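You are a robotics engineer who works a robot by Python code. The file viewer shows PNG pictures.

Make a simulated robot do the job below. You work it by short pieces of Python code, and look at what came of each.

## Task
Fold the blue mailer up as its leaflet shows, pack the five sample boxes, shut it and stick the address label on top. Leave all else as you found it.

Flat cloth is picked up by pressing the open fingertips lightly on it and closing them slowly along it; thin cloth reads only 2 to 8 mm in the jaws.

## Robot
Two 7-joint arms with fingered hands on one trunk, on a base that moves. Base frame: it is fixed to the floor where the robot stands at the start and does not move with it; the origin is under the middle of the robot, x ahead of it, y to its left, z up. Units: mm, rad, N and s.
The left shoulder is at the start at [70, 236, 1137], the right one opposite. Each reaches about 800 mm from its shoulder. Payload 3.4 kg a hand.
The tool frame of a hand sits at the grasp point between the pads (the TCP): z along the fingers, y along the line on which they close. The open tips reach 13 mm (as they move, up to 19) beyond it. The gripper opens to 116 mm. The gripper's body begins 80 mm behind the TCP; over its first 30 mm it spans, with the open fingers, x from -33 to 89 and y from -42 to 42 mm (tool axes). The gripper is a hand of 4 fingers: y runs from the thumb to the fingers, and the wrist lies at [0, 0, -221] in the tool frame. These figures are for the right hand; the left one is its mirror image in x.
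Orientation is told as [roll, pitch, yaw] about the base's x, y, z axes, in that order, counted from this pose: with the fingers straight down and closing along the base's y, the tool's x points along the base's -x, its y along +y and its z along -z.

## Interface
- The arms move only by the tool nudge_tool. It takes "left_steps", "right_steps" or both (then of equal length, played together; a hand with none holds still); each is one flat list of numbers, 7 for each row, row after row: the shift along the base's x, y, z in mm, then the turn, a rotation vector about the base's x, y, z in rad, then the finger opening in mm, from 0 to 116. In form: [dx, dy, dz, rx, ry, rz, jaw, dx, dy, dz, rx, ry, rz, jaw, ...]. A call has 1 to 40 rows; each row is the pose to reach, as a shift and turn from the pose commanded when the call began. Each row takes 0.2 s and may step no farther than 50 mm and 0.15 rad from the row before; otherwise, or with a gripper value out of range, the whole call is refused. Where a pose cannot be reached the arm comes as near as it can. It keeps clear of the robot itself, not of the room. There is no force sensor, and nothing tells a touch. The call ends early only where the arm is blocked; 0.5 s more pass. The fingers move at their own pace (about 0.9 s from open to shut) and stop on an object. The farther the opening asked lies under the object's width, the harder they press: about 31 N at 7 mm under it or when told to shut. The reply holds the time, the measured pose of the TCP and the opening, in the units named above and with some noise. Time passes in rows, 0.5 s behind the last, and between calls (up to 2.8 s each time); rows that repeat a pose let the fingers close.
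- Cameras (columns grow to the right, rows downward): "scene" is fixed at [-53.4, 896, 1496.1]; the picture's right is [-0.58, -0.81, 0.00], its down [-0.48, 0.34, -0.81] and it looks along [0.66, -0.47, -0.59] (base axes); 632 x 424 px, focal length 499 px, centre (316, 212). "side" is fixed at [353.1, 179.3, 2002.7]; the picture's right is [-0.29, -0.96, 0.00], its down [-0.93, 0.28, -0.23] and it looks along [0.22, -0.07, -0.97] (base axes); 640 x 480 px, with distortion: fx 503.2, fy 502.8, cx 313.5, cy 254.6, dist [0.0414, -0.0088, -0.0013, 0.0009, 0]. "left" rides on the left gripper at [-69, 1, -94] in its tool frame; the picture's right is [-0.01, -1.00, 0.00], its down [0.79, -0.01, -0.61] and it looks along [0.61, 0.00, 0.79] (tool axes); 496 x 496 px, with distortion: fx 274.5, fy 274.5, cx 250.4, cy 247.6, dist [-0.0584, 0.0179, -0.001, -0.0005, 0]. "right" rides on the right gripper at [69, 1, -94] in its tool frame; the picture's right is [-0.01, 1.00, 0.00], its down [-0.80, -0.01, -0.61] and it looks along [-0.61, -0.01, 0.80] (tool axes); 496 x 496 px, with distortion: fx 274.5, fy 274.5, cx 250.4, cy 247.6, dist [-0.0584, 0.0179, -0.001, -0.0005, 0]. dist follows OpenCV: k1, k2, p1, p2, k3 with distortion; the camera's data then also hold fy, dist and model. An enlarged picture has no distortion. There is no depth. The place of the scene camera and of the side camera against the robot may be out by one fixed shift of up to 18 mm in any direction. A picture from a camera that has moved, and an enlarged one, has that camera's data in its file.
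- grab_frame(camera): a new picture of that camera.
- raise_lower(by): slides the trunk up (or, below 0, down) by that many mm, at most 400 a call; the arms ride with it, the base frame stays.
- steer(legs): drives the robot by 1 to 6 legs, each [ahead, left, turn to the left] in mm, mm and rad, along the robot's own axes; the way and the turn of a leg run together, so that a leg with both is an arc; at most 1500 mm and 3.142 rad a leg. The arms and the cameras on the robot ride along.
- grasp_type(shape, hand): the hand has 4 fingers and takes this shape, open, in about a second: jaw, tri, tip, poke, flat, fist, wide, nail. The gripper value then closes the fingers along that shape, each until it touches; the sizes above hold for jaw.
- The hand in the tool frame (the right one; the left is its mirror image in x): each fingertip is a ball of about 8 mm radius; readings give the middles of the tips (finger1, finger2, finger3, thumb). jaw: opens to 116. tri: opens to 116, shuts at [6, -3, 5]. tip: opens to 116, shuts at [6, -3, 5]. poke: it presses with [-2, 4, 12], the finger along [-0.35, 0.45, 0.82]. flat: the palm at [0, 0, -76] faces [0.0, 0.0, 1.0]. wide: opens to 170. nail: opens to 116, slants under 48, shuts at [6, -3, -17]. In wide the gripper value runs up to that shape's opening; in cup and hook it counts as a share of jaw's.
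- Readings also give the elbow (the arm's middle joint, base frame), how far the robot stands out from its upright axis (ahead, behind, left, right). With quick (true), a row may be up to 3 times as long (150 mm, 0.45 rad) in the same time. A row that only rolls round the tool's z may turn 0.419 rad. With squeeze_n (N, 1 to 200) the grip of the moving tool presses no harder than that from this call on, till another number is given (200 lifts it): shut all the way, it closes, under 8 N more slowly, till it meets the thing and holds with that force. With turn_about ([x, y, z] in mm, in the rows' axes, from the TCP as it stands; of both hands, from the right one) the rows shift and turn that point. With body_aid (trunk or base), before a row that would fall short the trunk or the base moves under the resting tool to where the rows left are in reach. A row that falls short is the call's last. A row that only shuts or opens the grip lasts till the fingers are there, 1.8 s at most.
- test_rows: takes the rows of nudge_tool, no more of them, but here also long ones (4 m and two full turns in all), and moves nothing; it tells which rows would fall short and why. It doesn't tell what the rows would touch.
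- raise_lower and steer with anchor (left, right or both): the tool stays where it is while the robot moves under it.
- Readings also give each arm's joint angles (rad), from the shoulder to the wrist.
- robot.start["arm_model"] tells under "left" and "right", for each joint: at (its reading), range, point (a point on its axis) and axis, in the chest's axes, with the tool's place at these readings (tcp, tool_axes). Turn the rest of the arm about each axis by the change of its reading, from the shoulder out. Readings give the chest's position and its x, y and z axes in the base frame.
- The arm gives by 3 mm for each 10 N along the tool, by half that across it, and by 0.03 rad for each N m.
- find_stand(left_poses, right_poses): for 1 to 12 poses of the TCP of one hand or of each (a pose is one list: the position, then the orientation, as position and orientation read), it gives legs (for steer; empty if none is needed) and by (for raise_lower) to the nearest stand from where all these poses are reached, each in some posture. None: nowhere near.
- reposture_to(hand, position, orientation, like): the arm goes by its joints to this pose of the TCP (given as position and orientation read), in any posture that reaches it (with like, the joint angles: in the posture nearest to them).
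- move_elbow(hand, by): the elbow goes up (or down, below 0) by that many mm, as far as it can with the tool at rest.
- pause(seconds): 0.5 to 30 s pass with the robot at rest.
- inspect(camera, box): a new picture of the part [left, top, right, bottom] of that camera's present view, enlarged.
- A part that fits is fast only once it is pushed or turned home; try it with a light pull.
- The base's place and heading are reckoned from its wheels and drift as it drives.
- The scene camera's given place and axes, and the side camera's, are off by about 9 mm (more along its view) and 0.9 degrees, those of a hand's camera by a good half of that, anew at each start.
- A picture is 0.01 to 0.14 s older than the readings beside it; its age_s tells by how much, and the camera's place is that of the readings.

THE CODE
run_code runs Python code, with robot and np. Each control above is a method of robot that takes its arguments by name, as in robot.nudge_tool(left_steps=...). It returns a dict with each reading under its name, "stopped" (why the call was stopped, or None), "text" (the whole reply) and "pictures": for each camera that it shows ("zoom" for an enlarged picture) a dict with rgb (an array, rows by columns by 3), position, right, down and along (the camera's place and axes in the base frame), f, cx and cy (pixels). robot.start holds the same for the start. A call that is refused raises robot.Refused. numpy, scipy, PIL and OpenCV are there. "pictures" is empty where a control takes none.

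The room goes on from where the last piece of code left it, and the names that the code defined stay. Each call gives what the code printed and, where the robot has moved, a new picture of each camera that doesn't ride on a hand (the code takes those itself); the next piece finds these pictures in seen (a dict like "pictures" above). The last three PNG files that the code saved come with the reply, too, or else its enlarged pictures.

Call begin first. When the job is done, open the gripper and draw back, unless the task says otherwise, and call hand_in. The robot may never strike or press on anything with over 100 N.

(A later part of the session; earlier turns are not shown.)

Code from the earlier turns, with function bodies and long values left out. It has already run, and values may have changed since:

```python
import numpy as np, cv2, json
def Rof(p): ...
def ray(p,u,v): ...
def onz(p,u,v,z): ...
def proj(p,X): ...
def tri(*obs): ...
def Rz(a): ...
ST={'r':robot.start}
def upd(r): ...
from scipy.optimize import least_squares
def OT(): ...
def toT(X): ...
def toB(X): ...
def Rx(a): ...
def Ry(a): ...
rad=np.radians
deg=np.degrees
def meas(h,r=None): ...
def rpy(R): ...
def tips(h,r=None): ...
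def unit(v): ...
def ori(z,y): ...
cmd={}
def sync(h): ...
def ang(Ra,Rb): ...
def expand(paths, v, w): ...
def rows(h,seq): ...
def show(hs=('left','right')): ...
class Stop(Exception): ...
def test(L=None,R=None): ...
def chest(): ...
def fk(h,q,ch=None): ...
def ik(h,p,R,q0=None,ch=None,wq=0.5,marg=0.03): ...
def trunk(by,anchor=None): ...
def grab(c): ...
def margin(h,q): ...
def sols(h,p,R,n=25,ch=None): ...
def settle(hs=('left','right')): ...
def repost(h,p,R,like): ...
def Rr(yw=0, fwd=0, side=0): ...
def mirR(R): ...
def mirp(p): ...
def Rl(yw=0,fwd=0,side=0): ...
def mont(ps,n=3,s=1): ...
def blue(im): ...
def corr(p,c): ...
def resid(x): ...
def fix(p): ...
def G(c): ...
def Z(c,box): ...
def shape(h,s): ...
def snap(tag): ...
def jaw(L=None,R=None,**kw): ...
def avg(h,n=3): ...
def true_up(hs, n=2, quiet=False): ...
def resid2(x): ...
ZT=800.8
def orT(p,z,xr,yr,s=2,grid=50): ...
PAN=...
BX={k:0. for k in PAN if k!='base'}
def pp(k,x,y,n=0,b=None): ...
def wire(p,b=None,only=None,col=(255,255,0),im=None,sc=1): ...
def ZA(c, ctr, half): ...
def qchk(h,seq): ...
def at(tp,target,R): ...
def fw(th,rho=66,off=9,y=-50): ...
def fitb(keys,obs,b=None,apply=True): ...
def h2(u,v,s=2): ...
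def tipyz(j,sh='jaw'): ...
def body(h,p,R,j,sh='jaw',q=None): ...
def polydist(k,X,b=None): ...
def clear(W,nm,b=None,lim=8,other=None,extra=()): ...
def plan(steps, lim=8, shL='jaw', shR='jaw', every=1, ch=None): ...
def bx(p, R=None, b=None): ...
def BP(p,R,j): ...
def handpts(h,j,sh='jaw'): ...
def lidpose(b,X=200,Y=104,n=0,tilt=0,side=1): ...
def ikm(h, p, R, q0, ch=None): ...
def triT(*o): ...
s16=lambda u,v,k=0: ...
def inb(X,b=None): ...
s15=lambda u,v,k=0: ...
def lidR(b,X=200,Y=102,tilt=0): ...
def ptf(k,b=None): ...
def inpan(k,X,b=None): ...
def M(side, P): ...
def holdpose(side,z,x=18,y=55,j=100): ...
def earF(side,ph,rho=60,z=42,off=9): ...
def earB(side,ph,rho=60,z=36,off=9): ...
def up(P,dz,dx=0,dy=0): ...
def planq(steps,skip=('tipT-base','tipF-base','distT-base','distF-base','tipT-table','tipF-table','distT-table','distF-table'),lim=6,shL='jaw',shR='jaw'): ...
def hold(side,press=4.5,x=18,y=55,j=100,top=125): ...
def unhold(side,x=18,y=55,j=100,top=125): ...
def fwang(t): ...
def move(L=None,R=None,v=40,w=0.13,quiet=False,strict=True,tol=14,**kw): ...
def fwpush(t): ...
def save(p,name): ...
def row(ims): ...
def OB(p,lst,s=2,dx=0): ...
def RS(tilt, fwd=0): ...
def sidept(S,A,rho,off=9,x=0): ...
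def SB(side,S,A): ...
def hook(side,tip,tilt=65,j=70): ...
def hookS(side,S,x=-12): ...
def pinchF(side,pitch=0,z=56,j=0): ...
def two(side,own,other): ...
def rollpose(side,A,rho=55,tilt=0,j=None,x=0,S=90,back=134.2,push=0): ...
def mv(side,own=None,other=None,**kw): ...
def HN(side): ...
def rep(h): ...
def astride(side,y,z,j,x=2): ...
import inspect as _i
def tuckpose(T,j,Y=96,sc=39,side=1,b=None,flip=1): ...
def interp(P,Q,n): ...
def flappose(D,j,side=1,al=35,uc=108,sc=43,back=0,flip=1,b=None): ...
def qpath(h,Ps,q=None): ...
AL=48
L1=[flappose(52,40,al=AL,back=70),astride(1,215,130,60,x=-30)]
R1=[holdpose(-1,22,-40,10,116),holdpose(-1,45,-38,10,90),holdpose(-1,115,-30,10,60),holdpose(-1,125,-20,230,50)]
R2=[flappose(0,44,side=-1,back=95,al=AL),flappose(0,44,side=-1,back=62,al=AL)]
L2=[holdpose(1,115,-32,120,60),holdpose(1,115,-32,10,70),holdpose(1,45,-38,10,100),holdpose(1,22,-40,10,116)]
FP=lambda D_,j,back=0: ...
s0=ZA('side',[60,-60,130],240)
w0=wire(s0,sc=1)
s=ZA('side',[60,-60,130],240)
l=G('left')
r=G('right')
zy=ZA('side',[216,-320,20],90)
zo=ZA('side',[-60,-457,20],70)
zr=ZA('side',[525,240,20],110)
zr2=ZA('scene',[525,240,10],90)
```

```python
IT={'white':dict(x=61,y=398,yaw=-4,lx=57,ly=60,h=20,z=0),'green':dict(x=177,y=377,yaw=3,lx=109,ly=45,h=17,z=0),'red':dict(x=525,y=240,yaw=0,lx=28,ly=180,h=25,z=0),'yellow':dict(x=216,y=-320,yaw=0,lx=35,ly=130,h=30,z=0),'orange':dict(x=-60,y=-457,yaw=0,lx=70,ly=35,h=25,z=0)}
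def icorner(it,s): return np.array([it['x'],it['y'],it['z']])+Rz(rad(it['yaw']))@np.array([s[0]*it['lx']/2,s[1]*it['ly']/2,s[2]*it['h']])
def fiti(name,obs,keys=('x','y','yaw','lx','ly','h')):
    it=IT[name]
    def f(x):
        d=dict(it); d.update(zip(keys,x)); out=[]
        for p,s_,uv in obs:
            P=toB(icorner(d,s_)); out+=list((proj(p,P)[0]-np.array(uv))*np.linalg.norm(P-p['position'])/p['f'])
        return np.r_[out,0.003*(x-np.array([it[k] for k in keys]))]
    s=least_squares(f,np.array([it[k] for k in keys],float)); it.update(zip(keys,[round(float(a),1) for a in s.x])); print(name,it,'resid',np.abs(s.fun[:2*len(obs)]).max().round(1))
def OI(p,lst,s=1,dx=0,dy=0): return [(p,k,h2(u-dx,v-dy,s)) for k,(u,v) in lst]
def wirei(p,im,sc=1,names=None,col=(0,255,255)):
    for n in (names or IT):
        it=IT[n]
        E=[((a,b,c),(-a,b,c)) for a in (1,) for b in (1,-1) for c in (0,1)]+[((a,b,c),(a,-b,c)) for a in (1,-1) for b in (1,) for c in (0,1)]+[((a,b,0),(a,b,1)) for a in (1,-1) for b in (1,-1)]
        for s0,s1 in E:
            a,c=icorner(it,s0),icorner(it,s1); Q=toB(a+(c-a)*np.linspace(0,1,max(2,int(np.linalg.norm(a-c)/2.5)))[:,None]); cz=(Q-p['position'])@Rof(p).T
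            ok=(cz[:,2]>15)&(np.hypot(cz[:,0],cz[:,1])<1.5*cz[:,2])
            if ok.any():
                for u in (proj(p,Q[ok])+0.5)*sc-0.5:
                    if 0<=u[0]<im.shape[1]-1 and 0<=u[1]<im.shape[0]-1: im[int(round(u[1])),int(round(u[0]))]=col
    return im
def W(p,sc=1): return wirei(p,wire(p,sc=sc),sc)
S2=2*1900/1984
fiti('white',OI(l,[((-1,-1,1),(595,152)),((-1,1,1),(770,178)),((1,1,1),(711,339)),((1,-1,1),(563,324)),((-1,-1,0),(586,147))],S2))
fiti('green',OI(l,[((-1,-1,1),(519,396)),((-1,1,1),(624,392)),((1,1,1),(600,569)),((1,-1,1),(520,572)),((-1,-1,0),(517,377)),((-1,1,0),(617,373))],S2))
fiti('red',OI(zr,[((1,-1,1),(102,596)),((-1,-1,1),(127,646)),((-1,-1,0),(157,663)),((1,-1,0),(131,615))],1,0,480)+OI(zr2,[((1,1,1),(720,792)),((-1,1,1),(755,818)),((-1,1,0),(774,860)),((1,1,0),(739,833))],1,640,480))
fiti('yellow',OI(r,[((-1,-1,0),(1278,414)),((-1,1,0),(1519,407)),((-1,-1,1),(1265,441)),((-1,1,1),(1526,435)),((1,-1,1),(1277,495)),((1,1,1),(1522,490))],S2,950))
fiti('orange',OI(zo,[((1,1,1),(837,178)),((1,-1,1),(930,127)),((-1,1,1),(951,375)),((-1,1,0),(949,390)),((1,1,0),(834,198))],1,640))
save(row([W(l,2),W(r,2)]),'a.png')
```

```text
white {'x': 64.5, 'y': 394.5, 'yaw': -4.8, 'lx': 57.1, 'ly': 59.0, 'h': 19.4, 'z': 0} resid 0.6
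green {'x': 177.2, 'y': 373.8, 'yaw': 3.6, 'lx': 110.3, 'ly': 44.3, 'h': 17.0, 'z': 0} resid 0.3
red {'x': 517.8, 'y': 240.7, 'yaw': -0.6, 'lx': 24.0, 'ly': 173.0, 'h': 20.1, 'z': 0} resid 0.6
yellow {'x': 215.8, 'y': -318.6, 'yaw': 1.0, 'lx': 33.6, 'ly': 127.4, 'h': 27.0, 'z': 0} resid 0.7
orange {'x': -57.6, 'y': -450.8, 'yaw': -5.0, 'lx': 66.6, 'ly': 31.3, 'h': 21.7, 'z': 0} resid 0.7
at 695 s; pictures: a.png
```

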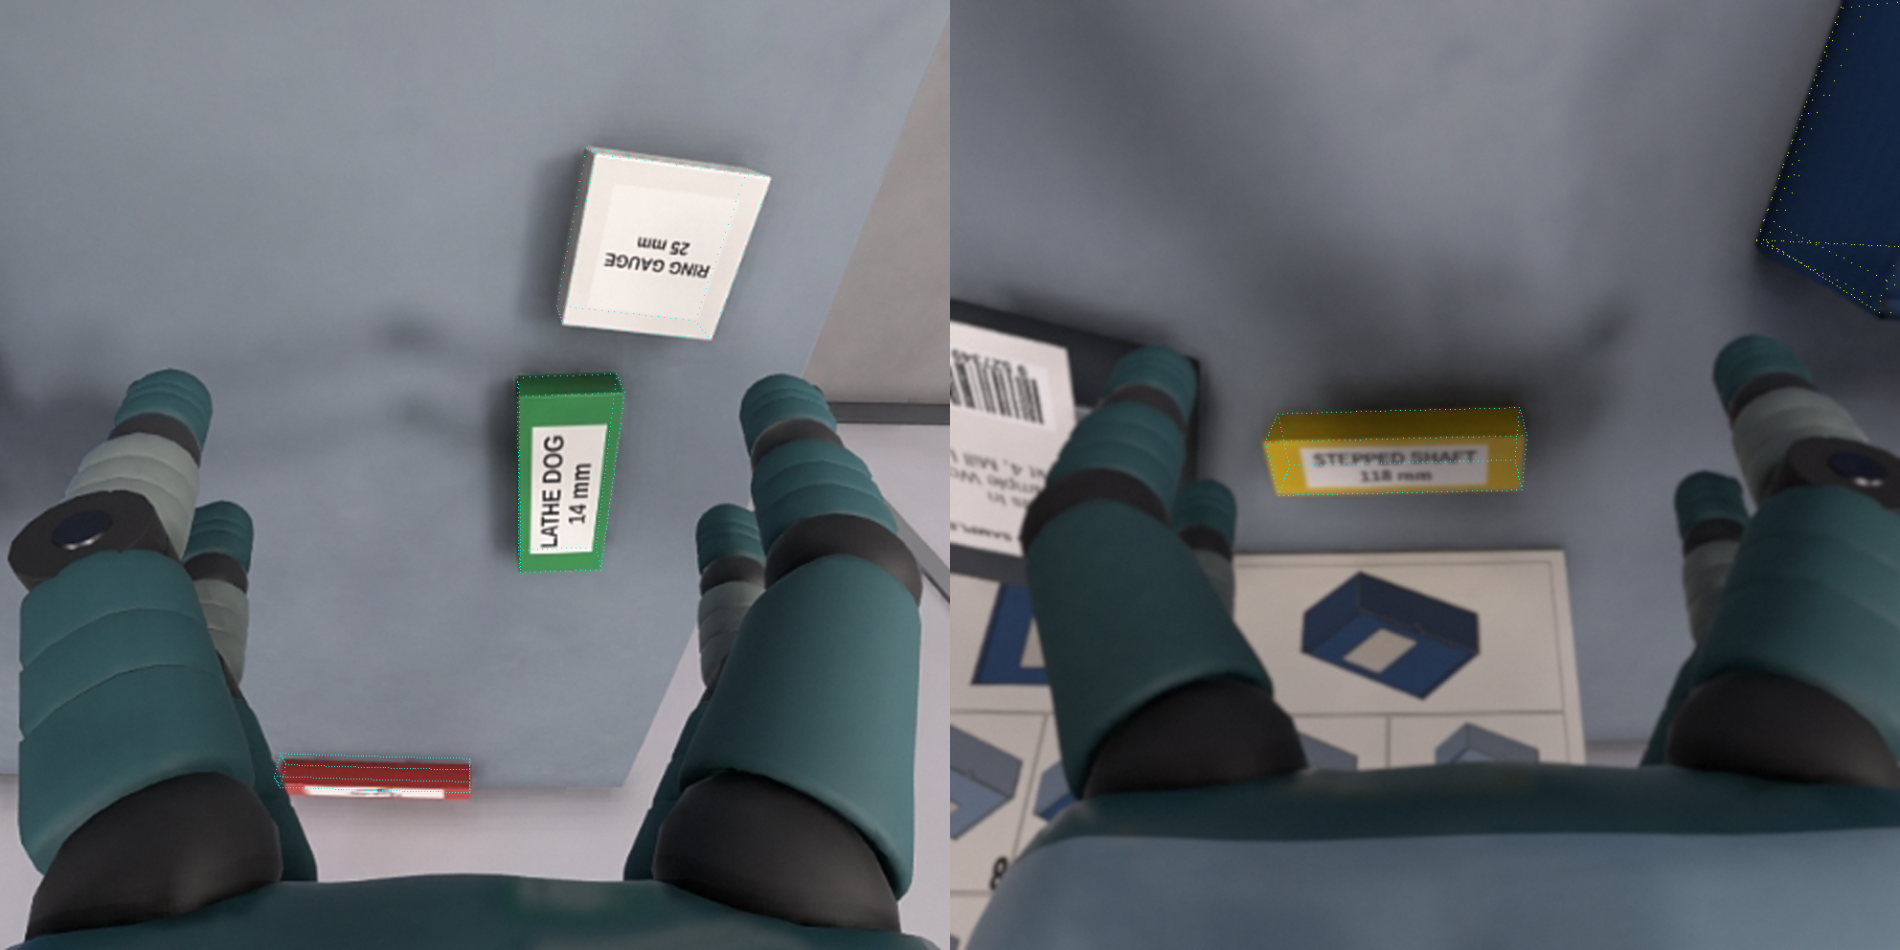

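```python
zs=Z('side',[0,90,160,210]); zc=Z('scene',[30,90,240,230])
save(row([zs,zc]),'a.png')
t=robot.pause(seconds=0.5); upd(t); print(t['text'][:2500])
```

```text
time: 695.1
left_position: [511.6, 802.2, 921.9]
left_orientation: [0.002, -0.004, -2.835]
left_width: 116.1
left_shape: jaw
left_fingertips: [[-19.2, 65.8, 6.1], [19.8, 66.2, 4.7], [19.4, -65.8, 4.7], [-19.2, -65.3, 5.5]]
left_joint angles: [0.958, 1.162, -1.257, 1.744, 1.295, -1.365, -0.997]
left_elbow: [216.1, 852.2, 1217.1]
right_position: [742.1, 214.7, 940.7]
right_orientation: [0.0, 0.003, 0.312]
right_width: 113.6
right_shape: jaw
right_fingertips: [[18.8, 66.5, 4.2], [-19.9, 67.0, 3.9], [-19.5, -65.9, 3.6], [18.8, -65.6, 4.1]]
right_joint angles: [1.168, 0.963, -1.405, 1.604, 1.337, -1.412, -0.941]
right_elbow: [539.7, -10.7, 1218.9]
trunk travel left (down, up): [-791.0, 149.0]
robot x, y, heading: [183.9, 342.3, 0.304]
stands out: [546.0, 263.0, 545.0, 512.0]
chest position: [187.2, 344.5, 1285.1]
chest axes: [[0.9547, 0.2977, -0.0026], [-0.2977, 0.9547, -0.0002], [0.0024, 0.001, 1.0]]
at 695 s; pictures: scene, side, a.png
```

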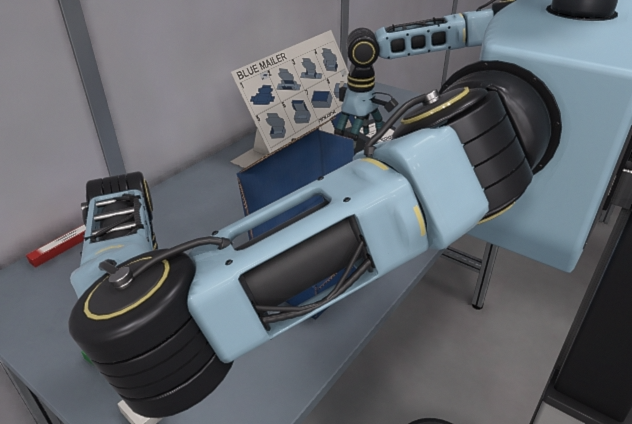

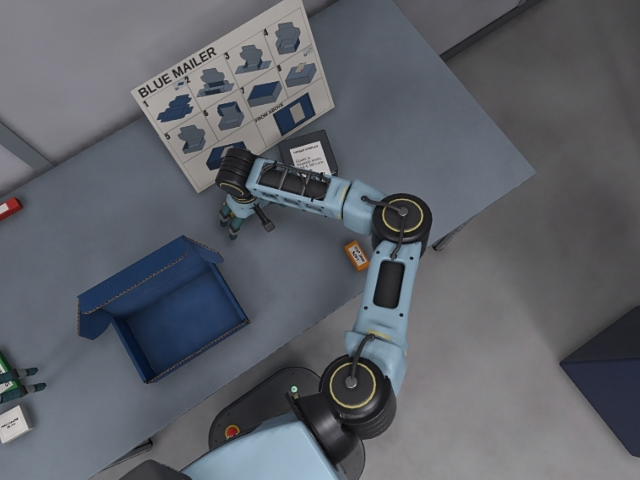

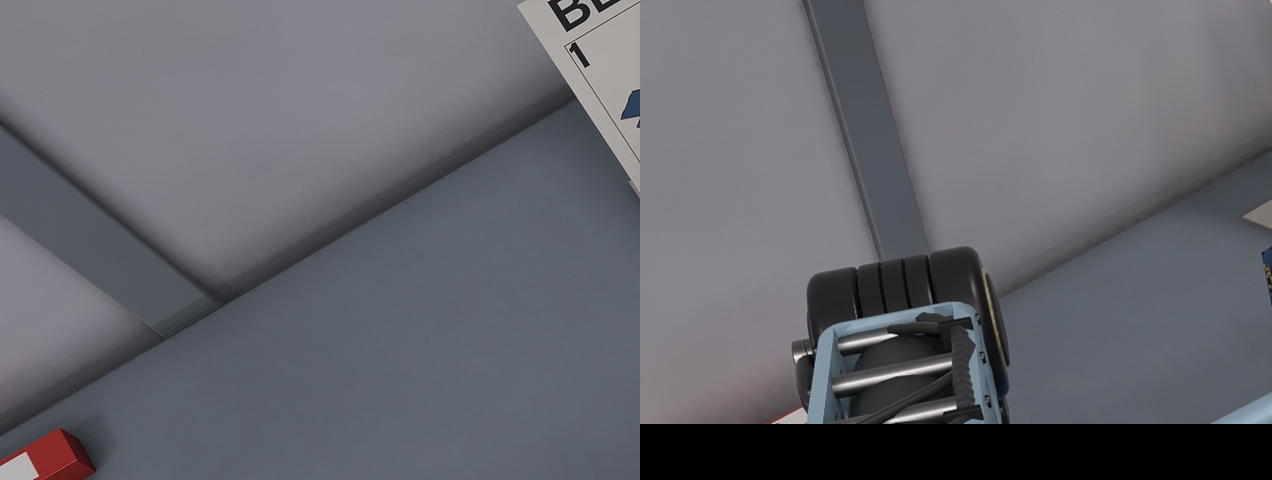

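```python
def hray(p,u,v):
    o,d=ray(p,u,v); a=toT(o); b=toT(o+d*1000); return a,(b-a)/1000
def vert(pa,ua,pb,ub):
    a,da=hray(pa,*ua); b,db=hray(pb,*ub); t=np.linalg.solve(np.c_[da[:2],-db[:2]],(b-a)[:2]); return (a+da*t[0]).round(0),(b+db*t[1]).round(0)
print('right edge',vert(zs,(100,208),zc,(897-640,130)))
print('left edge',vert(zs,(80,276),zc,(849-640,130)))
for uv in [(0,433),(230,301),(570,100)]: print('table edge',toT(onz(zs,*uv,ZT)).round(0))
print('chest',toT(ST['r']['chest position']).round(0))
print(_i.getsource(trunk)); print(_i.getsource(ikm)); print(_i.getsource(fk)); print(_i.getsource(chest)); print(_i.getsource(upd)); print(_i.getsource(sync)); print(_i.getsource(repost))
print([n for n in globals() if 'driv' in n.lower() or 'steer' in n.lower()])
```

```text
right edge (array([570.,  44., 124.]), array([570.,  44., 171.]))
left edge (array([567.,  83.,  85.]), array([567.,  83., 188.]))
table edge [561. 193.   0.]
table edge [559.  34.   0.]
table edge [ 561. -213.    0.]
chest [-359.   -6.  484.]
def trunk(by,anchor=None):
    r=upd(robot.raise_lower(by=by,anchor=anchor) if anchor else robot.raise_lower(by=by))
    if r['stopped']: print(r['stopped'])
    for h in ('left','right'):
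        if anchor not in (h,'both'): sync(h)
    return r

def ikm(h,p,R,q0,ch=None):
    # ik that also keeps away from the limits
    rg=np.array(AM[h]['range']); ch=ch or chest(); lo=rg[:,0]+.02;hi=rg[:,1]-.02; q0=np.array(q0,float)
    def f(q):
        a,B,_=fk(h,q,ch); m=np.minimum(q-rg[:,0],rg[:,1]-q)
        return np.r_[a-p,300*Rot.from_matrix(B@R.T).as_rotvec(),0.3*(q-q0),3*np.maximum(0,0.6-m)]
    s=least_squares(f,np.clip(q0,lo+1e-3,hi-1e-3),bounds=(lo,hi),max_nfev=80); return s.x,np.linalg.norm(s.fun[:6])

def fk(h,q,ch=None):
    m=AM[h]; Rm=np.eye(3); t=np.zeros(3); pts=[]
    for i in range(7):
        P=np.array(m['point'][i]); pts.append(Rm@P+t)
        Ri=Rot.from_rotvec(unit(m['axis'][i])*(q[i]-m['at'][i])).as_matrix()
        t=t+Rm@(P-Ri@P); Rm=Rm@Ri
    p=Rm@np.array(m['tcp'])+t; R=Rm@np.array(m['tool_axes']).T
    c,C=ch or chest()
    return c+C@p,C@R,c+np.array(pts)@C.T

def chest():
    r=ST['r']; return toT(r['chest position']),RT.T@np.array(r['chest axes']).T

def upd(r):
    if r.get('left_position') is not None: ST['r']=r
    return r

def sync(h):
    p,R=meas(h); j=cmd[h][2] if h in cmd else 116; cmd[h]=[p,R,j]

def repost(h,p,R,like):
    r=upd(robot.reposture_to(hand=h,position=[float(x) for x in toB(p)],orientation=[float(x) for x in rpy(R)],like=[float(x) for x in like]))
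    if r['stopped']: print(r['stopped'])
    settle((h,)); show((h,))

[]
at 695 s; pictures: none, as the robot has not moved
```

```python
c0=G('scene'); s0=G('side')
for uv in [(470,235),(573,273),(486,25)]:
    a,d=hray(c0,*uv); print(uv,[(a+d*(Y-a[1])/d[1]).round(0).tolist() for Y in (120,150)])
for uv in [(182,470),(288,407)]:
    a,d=hray(s0,*uv); print('side',uv,[(a+d*(z-a[2])/d[2]).round(0).tolist() for z in (580,620)])
for uv in [(553,388),(632,190),(545,400)]:
    a,d=hray(c0,*uv); print('col',uv,[(a+d*(Y-a[1])/d[1]).round(0).tolist() for Y in (60,100)])
def gpose(h,c,R,j): return (np.array(c,float)-R[:,2]*4.7,R,j)
for tilt in (12,18,24):
    for yw in (90,-90):
        R=Ry(rad(-tilt))@Rl(yw); P=gpose('left',(518,240,8.5+26*np.sin(rad(tilt))),R,36)
        Wp,nm=body('left',*P); xm=(Wp[:,0]+Wp[:,3]).max()
        out=[]
        for fw,dz in ((170,0),(200,0),(230,0),(200,-50),(170,-50)):
            ch=chest(); ch=(ch[0]+np.array([fw,0,dz]),ch[1]); q,e=ikm('left',P[0],R,ST['r']['left_joint angles'],ch); out.append((fw,dz,round(e),round(margin('left',q),2),round(q[3],2)))
        print(tilt,yw,'xmax',xm.round(0),'cam',(-R[:,0]).round(1),out,q.round(2))
```

```text
(470, 235) [[-282.0, 120.0, 324.0], [-290.0, 150.0, 347.0]]
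(573, 273) [[-395.0, 120.0, 326.0], [-396.0, 150.0, 349.0]]
(486, 25) [[-254.0, 120.0, 557.0], [-264.0, 150.0, 565.0]]
side (182, 470) [[-232.0, -27.0, 580.0], [-232.0, -39.0, 620.0]]
side (288, 407) [[-243.0, -162.0, 580.0], [-243.0, -165.0, 620.0]]
col (553, 388) [[-423.0, 60.0, 80.0], [-422.0, 100.0, 126.0]]
col (632, 190) [[-414.0, 60.0, 406.0], [-414.0, 100.0, 427.0]]
col (545, 400) [[-420.0, 60.0, 49.0], [-419.0, 100.0, 97.0]]
12 90 xmax 568.0 cam [-0.  1. -0.] [(170, 0, 53, np.float64(0.02), np.float64(0.25)), (200, 0, 30, np.float64(0.02), np.float64(0.27)), (230, 0, 6, np.float64(0.02), np.float64(0.29)), (200, -50, 14, np.float64(0.02), np.float64(0.3)), (170, -50, 38, np.float64(0.02), np.float64(0.28))] [ 1.25  0.16 -1.66  0.28  1.57 -0.95 -2.98]
12 -90 xmax 568.0 cam [-0. -1. -0.] [(170, 0, 53, np.float64(0.16), np.float64(0.2)), (200, 0, 29, np.float64(0.16), np.float64(0.2)), (230, 0, 6, np.float64(0.17), np.float64(0.2)), (200, -50, 13, np.float64(0.17), np.float64(0.2)), (170, -50, 37, np.float64(0.16), np.float64(0.2))] [ 1.19  0.11 -1.1   0.2   1.06 -1.    0.08]
18 90 xmax 562.0 cam [-0.  1. -0.] [(170, 0, 37, np.float64(0.02), np.float64(0.25)), (200, 0, 13, np.float64(0.02), np.float64(0.26)), (230, 0, 0, np.float64(0.25), np.float64(0.62)), (200, -50, 0, np.float64(0.12), np.float64(0.46)), (170, -50, 21, np.float64(0.02), np.float64(0.27))] [ 1.24  0.16 -1.67  0.27  1.57 -0.86 -2.98]
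18 -90 xmax 562.0 cam [-0. -1. -0.] [(170, 0, 37, np.float64(0.16), np.float64(0.2)), (200, 0, 13, np.float64(0.17), np.float64(0.2)), (230, 0, 0, np.float64(0.58), np.float64(0.61)), (200, -50, 0, np.float64(0.42), np.float64(0.46)), (170, -50, 20, np.float64(0.17), np.float64(0.2))] [ 1.17  0.11 -1.08  0.2   1.03 -0.92  0.09]
24 90 xmax 555.0 cam [-0.  1. -0.] [(170, 0, 22, np.float64(0.02), np.float64(0.23)), (200, 0, 0, np.float64(0.13), np.float64(0.4)), (230, 0, 0, np.float64(0.5), np.float64(0.84)), (200, -50, 0, np.float64(0.37), np.float64(0.77)), (170, -50, 4, np.float64(0.02), np.float64(0.27))] [ 1.22  0.16 -1.68  0.27  1.56 -0.77 -2.98]
24 -90 xmax 555.0 cam [-0. -1. -0.] [(170, 0, 22, np.float64(0.17), np.float64(0.2)), (200, 0, 0, np.float64(0.36), np.float64(0.4)), (230, 0, 0, np.float64(0.8), np.float64(0.84)), (200, -50, 0, np.float64(0.73), np.float64(0.77)), (170, -50, 4, np.float64(0.17), np.float64(0.21))] [ 1.16  0.12 -1.16  0.21  1.1  -0.82  0.1 ]
at 695 s; pictures: none, as the robot has not moved
```

```python
OBS={'printer':dict(x=215,y=-500,yaw=-12,lx=150,ly=150,h=95,z=0),'leaf1':dict(x=430,y=-434,yaw=0,lx=265,ly=440,h=70,z=0),'leaf2':dict(x=450,y=-434,yaw=0,lx=220,ly=440,h=170,z=0),'leaf3':dict(x=480,y=-434,yaw=0,lx=160,ly=440,h=320,z=0),'wall':dict(x=620,y=0,yaw=0,lx=100,ly=3000,h=1500,z=-500)}
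def idist(it,X):
    Q=(np.atleast_2d(X)-[it['x'],it['y'],it['z']+it['h']/2])@Rz(rad(it['yaw'])); d=np.abs(Q)-[it['lx']/2,it['ly']/2,it['h']/2]
    return np.linalg.norm(np.maximum(d,0),axis=1)+np.minimum(d.max(1),0)
def ipts(it):
    g=[np.linspace(-1,1,max(2,int(it[k]/12))) for k in ('lx','ly')]
    return np.array([icorner(it,(a,b,c)) for a in g[0] for b in g[1] for c in (0,.5,1) if abs(a)==1 or abs(b)==1])
HELD={}
def chk(h,poses,held=None,lim=6,step=22,ignore=(),start=None,b=None,sh='jaw',ch=None,q=None,ret=False):
    cur=list(start or cmd[h]); q=np.array(ST['r'][h+'_joint angles']) if q is None else q; oh='left' if h=='right' else 'right'
    oth=body(oh,*cmd[oh],'jaw',np.array(ST['r'][oh+'_joint angles']))
    for n,P in enumerate(poses):
        P=[cur[i] if P[i] is None else P[i] for i in range(3)]; P[0]=np.array(P[0],float)
        k=max(1,int(np.ceil(np.linalg.norm(P[0]-cur[0])/step)),int(np.ceil(ang(cur[1],P[1])/.2))); out={}; mm=9; ee=0
        for p,R,j in interp(cur,P,k):
            q,e=ikm(h,p,R,q,ch); mm=min(mm,margin(h,q)); ee=max(ee,e)
            Wp,nm=body(h,p,R,j,sh,q if ch is None else None); c=clear(Wp,nm,b,lim,other=oth if ch is None else None)
            for name,it in list(IT.items())+list(OBS.items()):
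                if name==held or name in ignore: continue
                d=idist(it,Wp[:,:3])-Wp[:,3]
                for i in np.where(d<lim)[0]: c[nm[i]+'-'+name]=min(c.get(nm[i]+'-'+name,99),round(float(d[i])))
            if held:
                X=p+HELD[held]@R.T
                for kk in PAN:
                    if kk=='base': continue
                    d=polydist(kk,X,b).min()
                    if d<lim: c['held-'+kk]=round(float(d))
                for name,it in list(IT.items())+list(OBS.items()):
                    if name==held: continue
                    d=idist(it,X).min()
                    if d<lim: c['held-'+name]=round(float(d))
            for a,v in c.items(): out[a]=min(out.get(a,99),v)
        print(n,'e%.0f m%.2f q7 %.1f'%(ee,mm,q[6]),{a:int(v) for a,v in out.items()}); cur=P
    if ret: return q
GR={}
def grasp_at(name,P):
    it=IT[name]; HELD[name]=(ipts(it)-P[0])@P[1]; GR[name]=((np.array([it['x'],it['y'],it['z']])-P[0])@P[1],P[1].T@Rz(rad(it['yaw'])))
def carry(name,x,y,z,dyaw,j=None):
    # hand pose that puts the held item's base centre at box-frame (x,y,z), turned dyaw against the box
    p,Q=bx((x,y,z),Rz(rad(dyaw))); R=Q@GR[name][1].T; return (p-R@GR[name][0],R,j)
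def setitem(name,x,y,dyaw,z=1.8):
    p=bx((x,y,z)); IT[name].update(x=p[0],y=p[1],z=z,yaw=BX['yaw']+dyaw)
it=IT['yellow']; Ry_=Rz(rad(it['yaw']))@Ry(rad(-9))@Rr(-90)
Gy=gpose('right',(it['x'],it['y'],15),Ry_,56); print((Ry_[:,0]).round(2))
chk('right',[up(Gy,90),Gy],ignore=())
grasp_at('yellow',Gy)
path=[up((Gy[0],Gy[1],33),95),carry('yellow',-35,-235,98,0),carry('yellow',-35,-44,98,0),carry('yellow',12,-44,92,0),carry('yellow',12,-44,2,0),carry('yellow',12,-44,2,0,44),carry('yellow',12,-44,90,0)]
chk('right',path,held='yellow',start=Gy)
```

```text
[-0.02  1.   -0.  ]
0 e0 m0.63 q7 0.4 {}
1 e0 m0.81 q7 0.3 {'tipT-table': 1}
0 e0 m0.75 q7 0.4 {}
1 e0 m0.22 q7 1.1 {}
2 e0 m0.22 q7 1.6 {}
3 e0 m0.49 q7 1.5 {}
4 e0 m0.64 q7 1.5 {'tipT-base': 3, 'tipT-table': 5}
5 e0 m0.75 q7 1.5 {'tipT-base': 2, 'tipT-table': 4}
6 e0 m0.61 q7 1.5 {}
at 695 s; pictures: none, as the robot has not moved
```

```python
Gy=gpose('right',(it['x'],it['y'],16.5),Ry_,56)
move(R=[up(Gy,95),up(Gy,40)],v=35,quiet=True); true_up('right',1,True); rep('right')
r=G('right'); s=ZA('side',[216,-320,20],120)
save(row([W(r,2),W(s,1)]),'a.png')
```

```text
err [ 0.2 -0.3 -0.9] rot [-0.   0.  -0.1] w 55.3 tips [[223.0, -262.0, 61.0], [226.0, -299.0, 61.0]]
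at 700 s; pictures: scene, side, a.png
```

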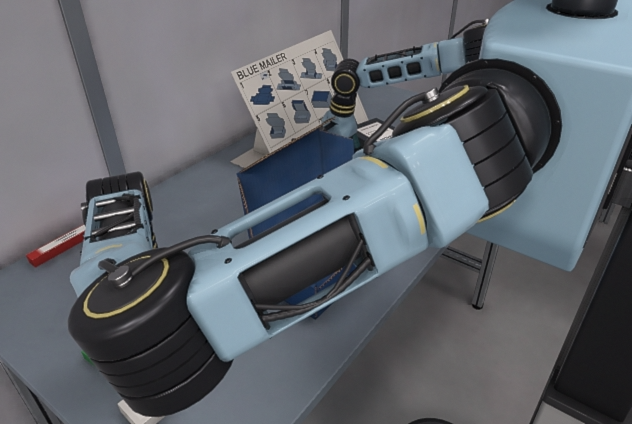

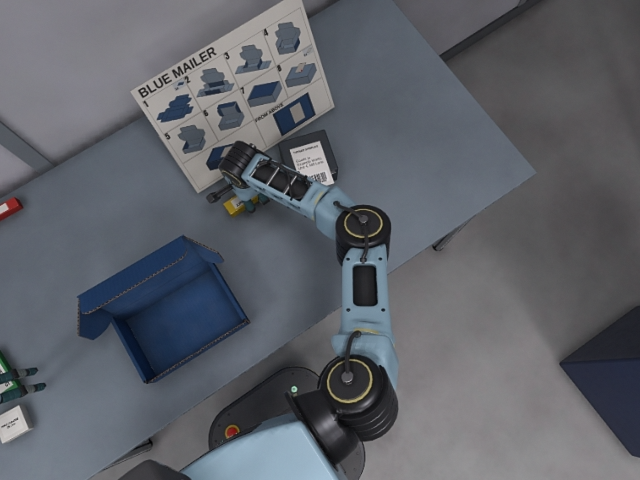

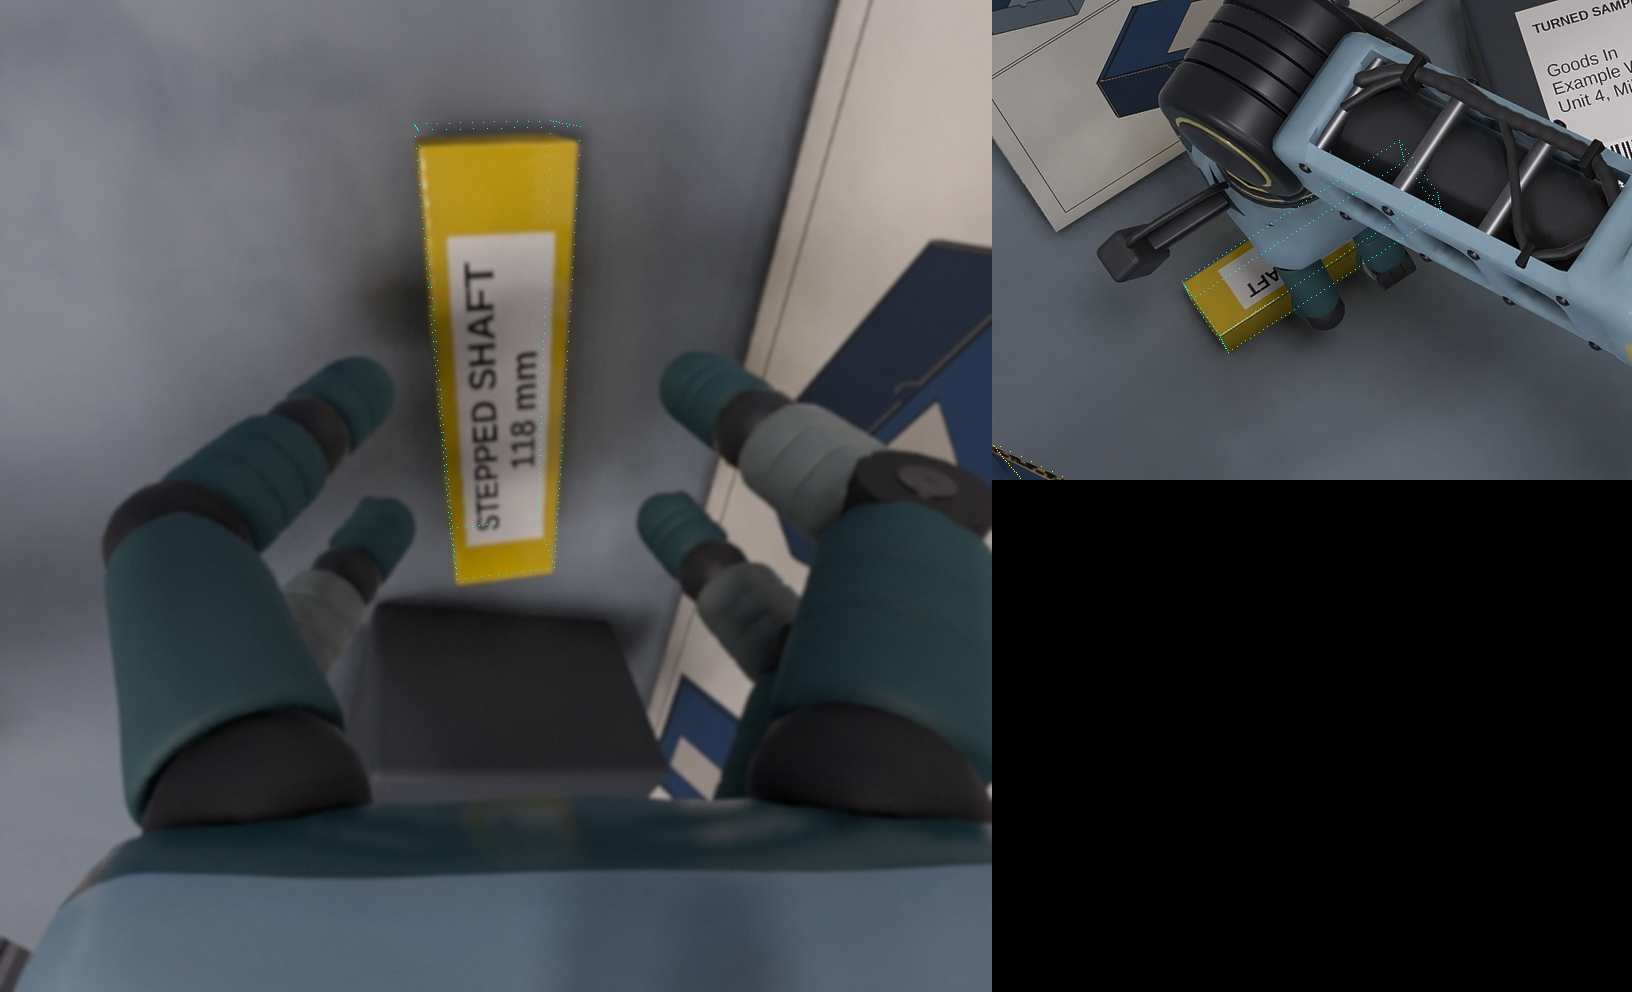

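```python
it['y']-=2.5
Gy=gpose('right',(it['x'],it['y'],16),Ry_,50)
move(R=[Gy],v=12,quiet=True); rep('right')
move(R=[(None,None,0)]*3,quiet=True,squeeze_n=20); rep('right')
grasp_at('yellow',(*meas('right'),0))
move(R=[up((Gy[0],Gy[1],0),10)],v=5,quiet=True); move(R=[up((Gy[0],Gy[1],0),95)],v=25,quiet=True); rep('right')
def held_update(h,name):
    p,R=meas(h); b=p+R@GR[name][0]; Q=R@GR[name][1]; IT[name].update(x=b[0],y=b[1],z=b[2],yaw=deg(np.arctan2(Q[1,0],Q[0,0])))
held_update('right','yellow')
r=G('right'); s=ZA('scene',[216,-320,110],120)
save(row([W(r,2),W(s,1)]),'a.png')
```

```text
err [ 1.1 -2.4 -1.8] rot [ 0.1  0.1 -0.1] w 49.8 tips [[221.0, -266.0, 19.0], [224.0, -304.0, 19.0]]
err [ 0.9 -2.5 -2.2] rot [-0.   0.1 -0.1] w 30.8 tips [[211.0, -267.0, 18.0], [213.0, -305.0, 18.0]]
err [ 0.2 -1.9  0.5] rot [-0.   0.  -0.1] w 30.8 tips [[210.0, -266.0, 116.0], [212.0, -305.0, 116.0]]
at 705 s; pictures: scene, side, a.png
```

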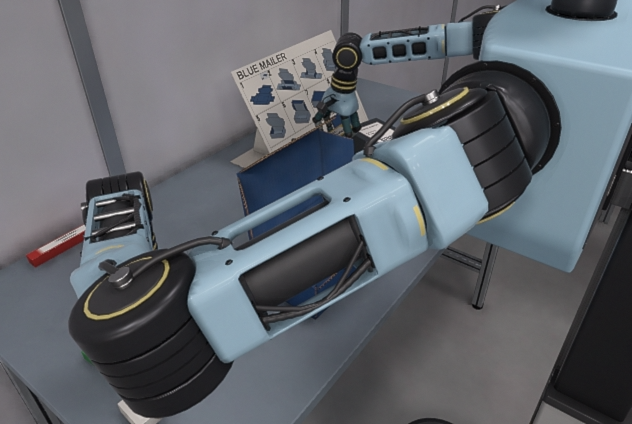

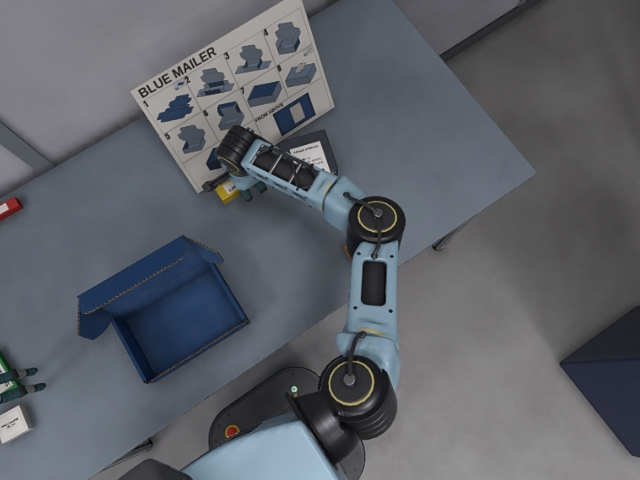

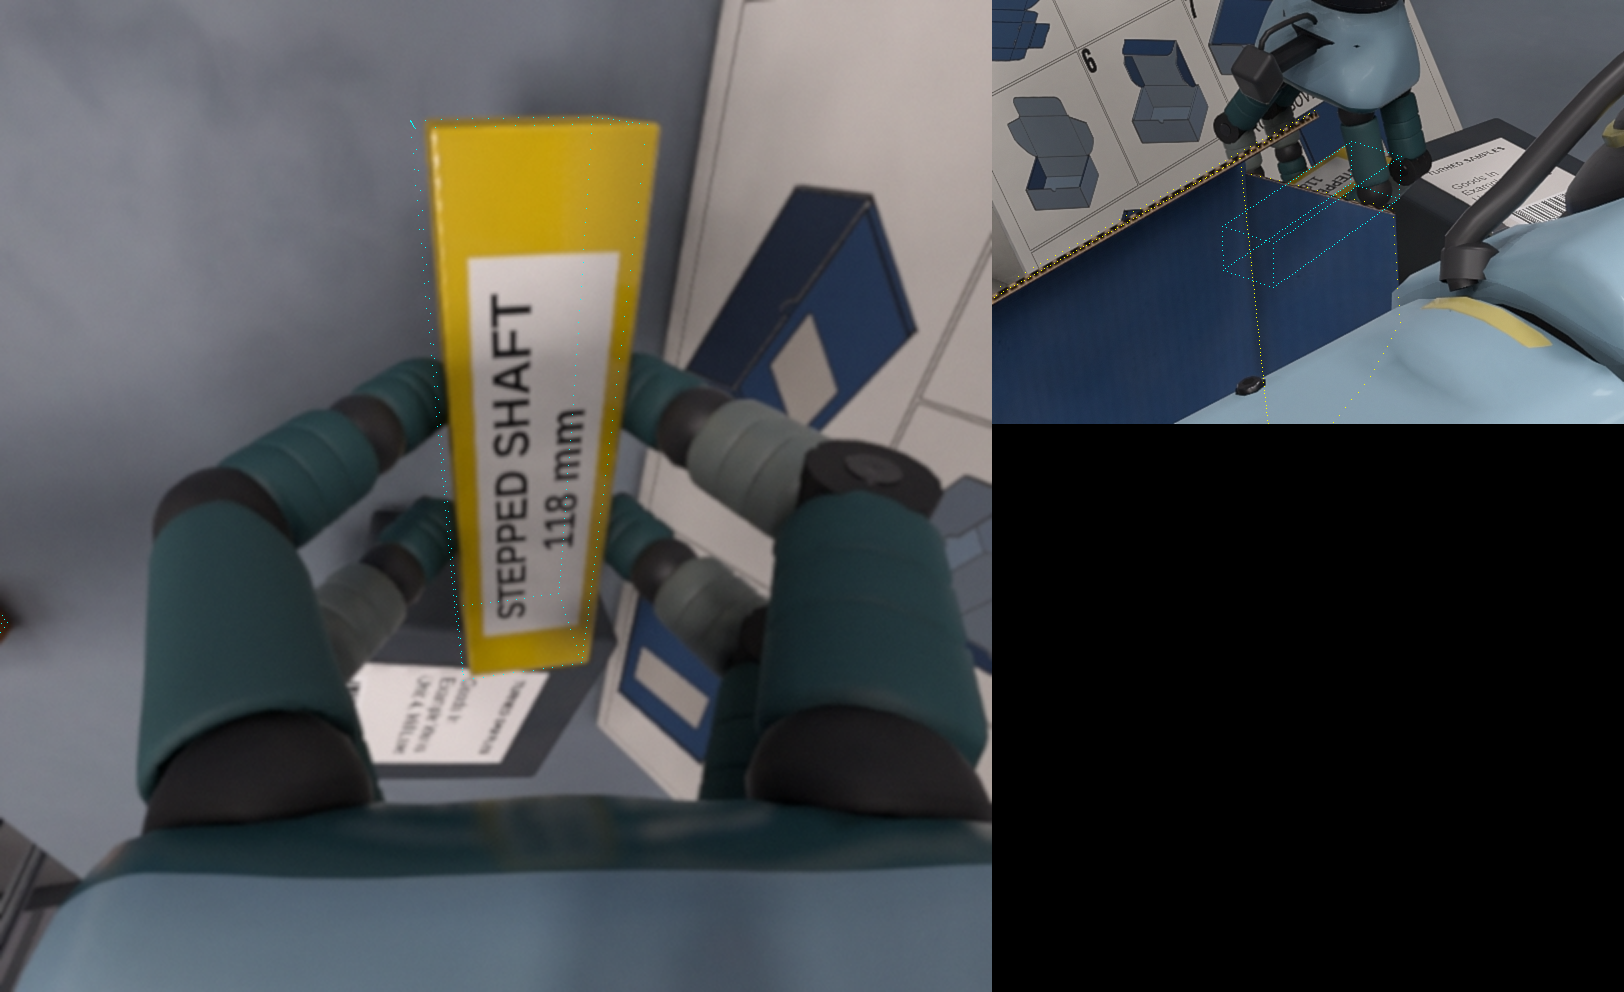

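```python
move(R=[carry('yellow',-25,-240,98,0),carry('yellow',-30,-42,98,0),carry('yellow',14,-42,90,0),carry('yellow',14,-42,30,0)],v=30,quiet=True); true_up('right',1,True); rep('right')
held_update('right','yellow')
r=G('right'); s=ZA('side',[41,-30,60],200)
save(row([W(r,2),W(s,2)]),'a.png')
```

```text
err [-0.7 -0.5  1.4] rot [ 0.1 -0.1 -0.2] w 30.8 tips [[36.0, -26.0, 49.0], [36.0, -65.0, 49.0]]
at 711 s; pictures: scene, side, a.png
```

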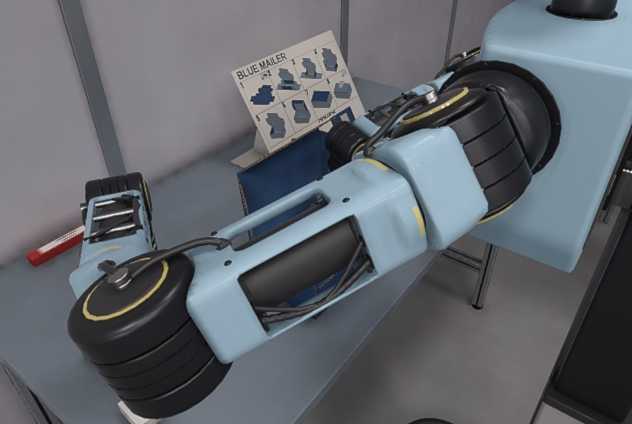

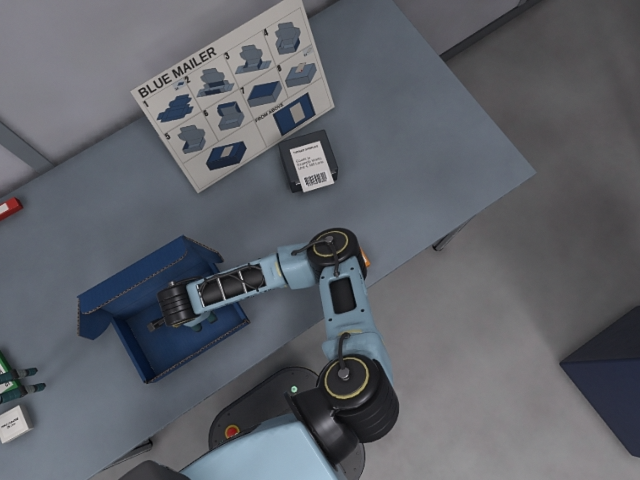

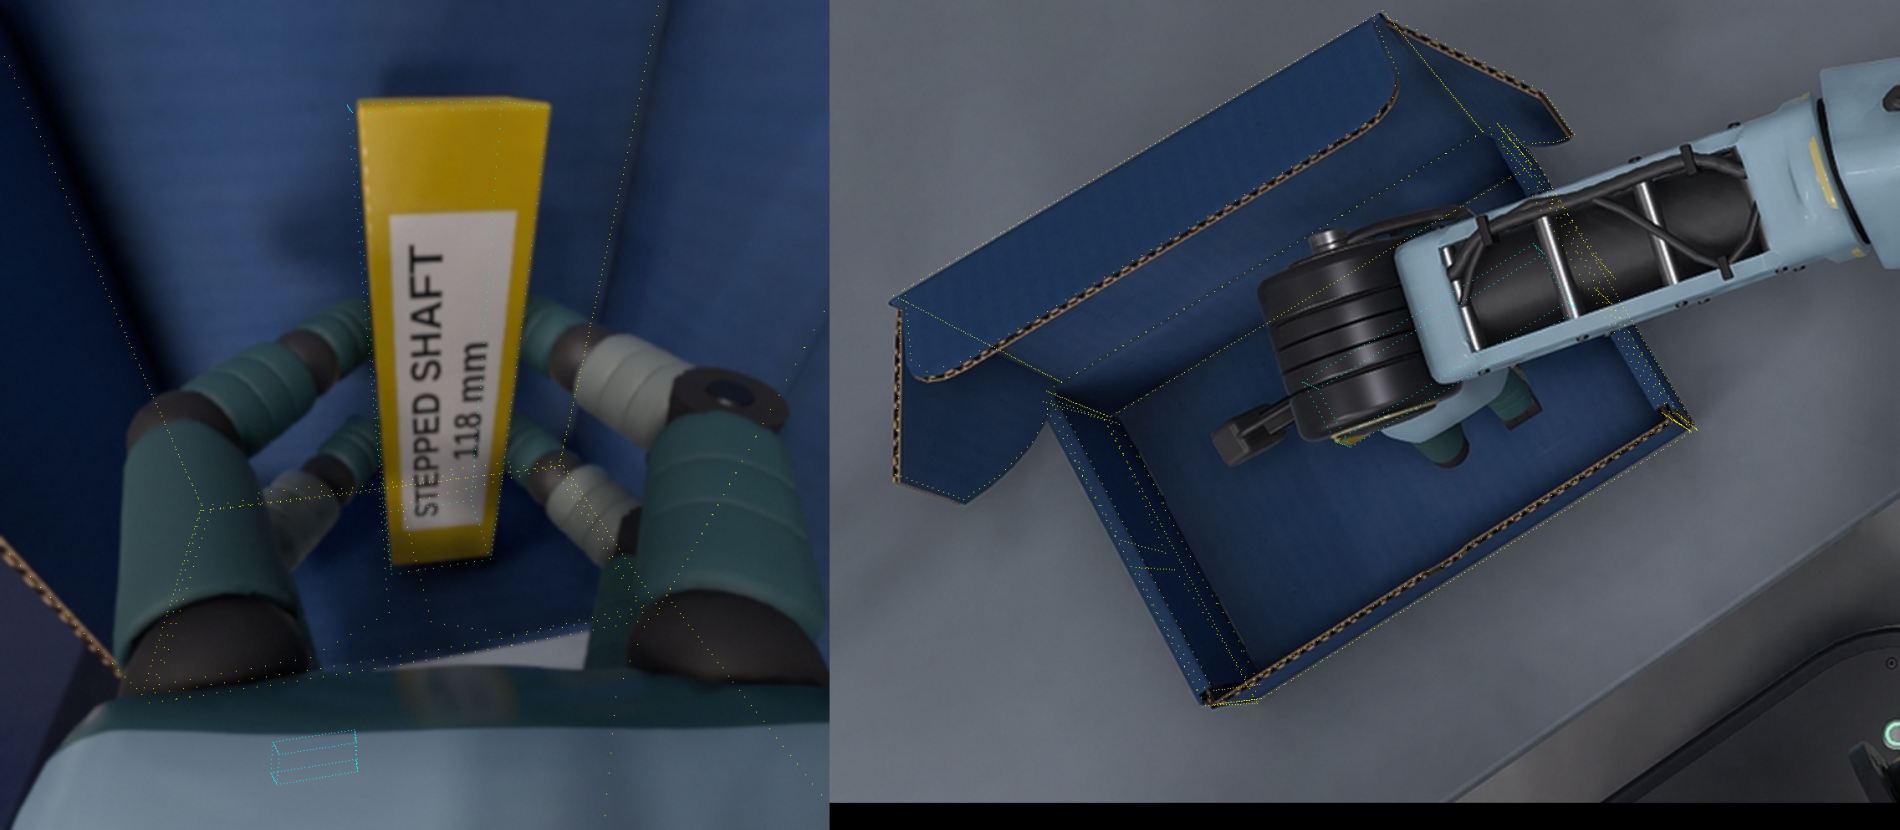

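```python
move(R=[carry('yellow',20,-42,8,0)],v=12,quiet=True); move(R=[carry('yellow',20,-42,1.5,0)],v=3,quiet=True); rep('right')
held_update('right','yellow'); IT['yellow']['z']=1.8
P=list(cmd['right']); move(R=[(None,None,42)]*3,quiet=True); rep('right')
move(R=[up((P[0],P[1],42),25,-2)],v=10,quiet=True)
move(R=[up((P[0],P[1],42),92,-15),up((P[0],P[1],42),95,-35,-170)],v=30,quiet=True)
it=IT['orange']; Ro=Rz(rad(it['yaw']))@Rr(0,0,0)
Go=gpose('right',(it['x'],it['y'],12.5),Ro,56)
chk('right',[((-10,-400,105),Rr(-35),56),up(Go,60),Go])
s=ZA('side',[41,-30,60],200); save(W(s,2),'a.png')
```

```text
err [-2.2 -0.4  3. ] rot [ 0.1 -0.  -0.2] w 30.9 tips [[40.0, -26.0, 22.0], [40.0, -65.0, 22.0]]
err [-2.  -1.4  1.4] rot [ 0.1 -0.  -0.2] w 43.0 tips [[47.0, -27.0, 22.0], [47.0, -64.0, 21.0]]
0 e0 m0.33 q7 -0.4 {}
1 e0 m0.51 q7 -1.1 {}
2 e0 m0.58 q7 -1.1 {'tipT-table': 5, 'tipF-table': 5}
at 718 s; pictures: scene, side, a.png
```

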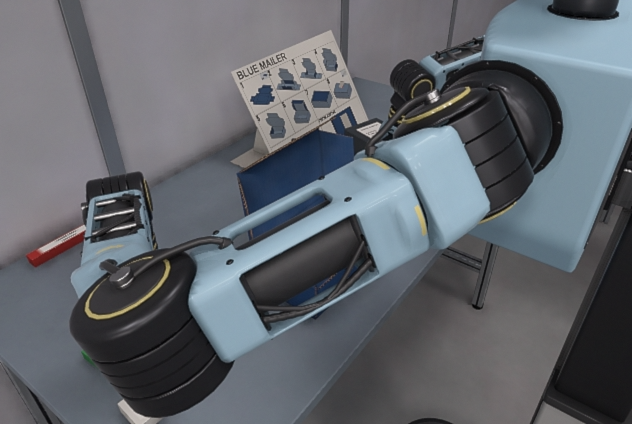

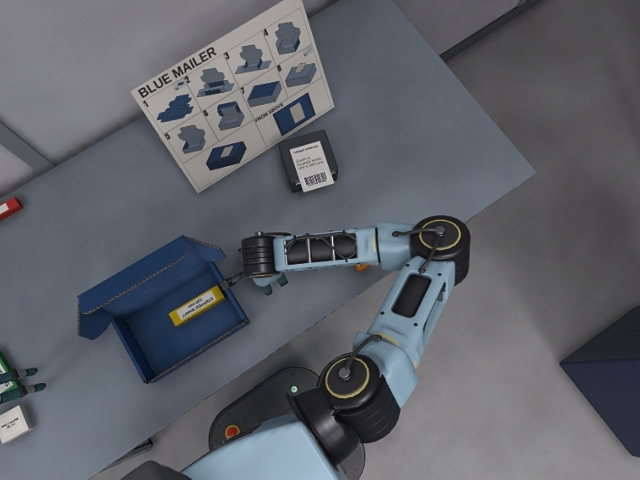

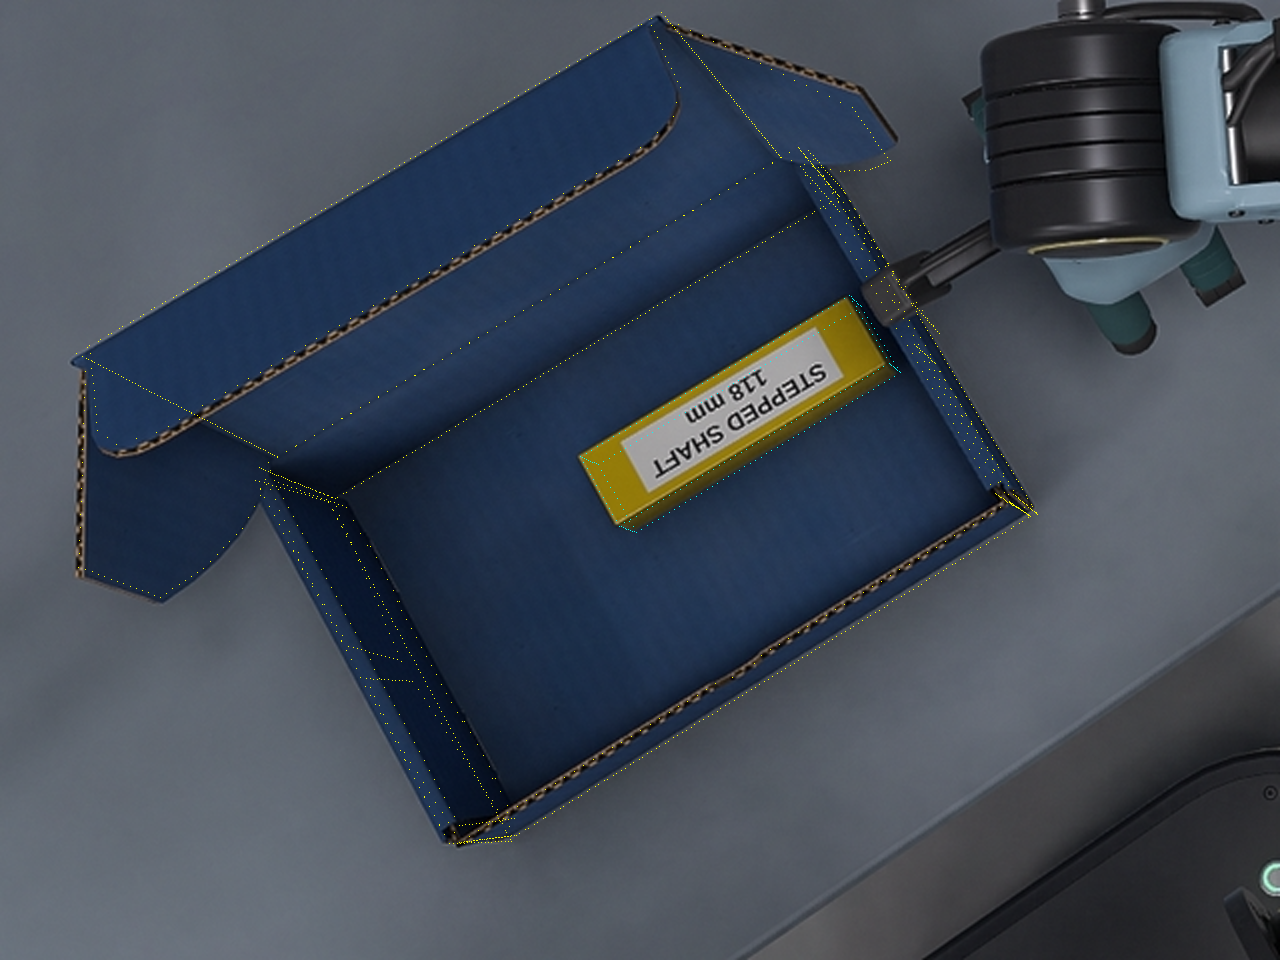

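```python
BX['Dr']=48; BX['x']+=0.8; BX['y']-=0.5
it=IT['orange']; Ro=Rz(rad(it['yaw']))@Rr(0,0,9)
Go=gpose('right',(it['x'],it['y'],14.5),Ro,54)
pre=[((-10,-400,105),Rr(-35),54),up(Go,45)]
q=chk('right',pre+[Go],ret=True)
grasp_at('orange',Go)
def opath(): return [up((Go[0],Go[1],0),90,25),carry('orange',-35,-250,98,-90),carry('orange',-35,64,98,-90),carry('orange',12,64,88,-90),carry('orange',18,64,30,-90)]
chk('right',[(a,b_,31) for a,b_,c_ in opath()]+[carry('orange',18,64,2,-90,31),carry('orange',18,64,2,-90,42),carry('orange',12,64,45,-90,42),carry('orange',-25,30,90,-90,42)],held='orange',start=Go,q=q)
move(R=pre,v=35,quiet=True); true_up('right',1,True); rep('right')
r=G('right'); save(W(r,2),'a.png')
```

```text
0 e0 m0.33 q7 -0.4 {}
1 e0 m0.53 q7 -1.4 {}
2 e0 m0.69 q7 -1.4 {'tipT-table': 1}
0 e0 m0.63 q7 -1.4 {}
1 e0 m0.23 q7 1.1 {}
2 e0 m0.23 q7 1.7 {}
3 e0 m0.57 q7 1.5 {}
4 e0 m0.54 q7 1.4 {}
5 e0 m0.51 q7 1.4 {'tipT-base': 3, 'tipT-table': 5}
6 e0 m0.51 q7 1.4 {'tipT-base': 2, 'tipT-table': 4}
7 e0 m0.53 q7 1.5 {}
8 e0 m0.59 q7 1.7 {}
err [1.4 3.  1.7] rot [-0.3  0.2 -0.2] w 53.8 tips [[-96.0, -384.0, 67.0], [-59.0, -386.0, 67.0]]
at 723 s; pictures: scene, side, a.png
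```

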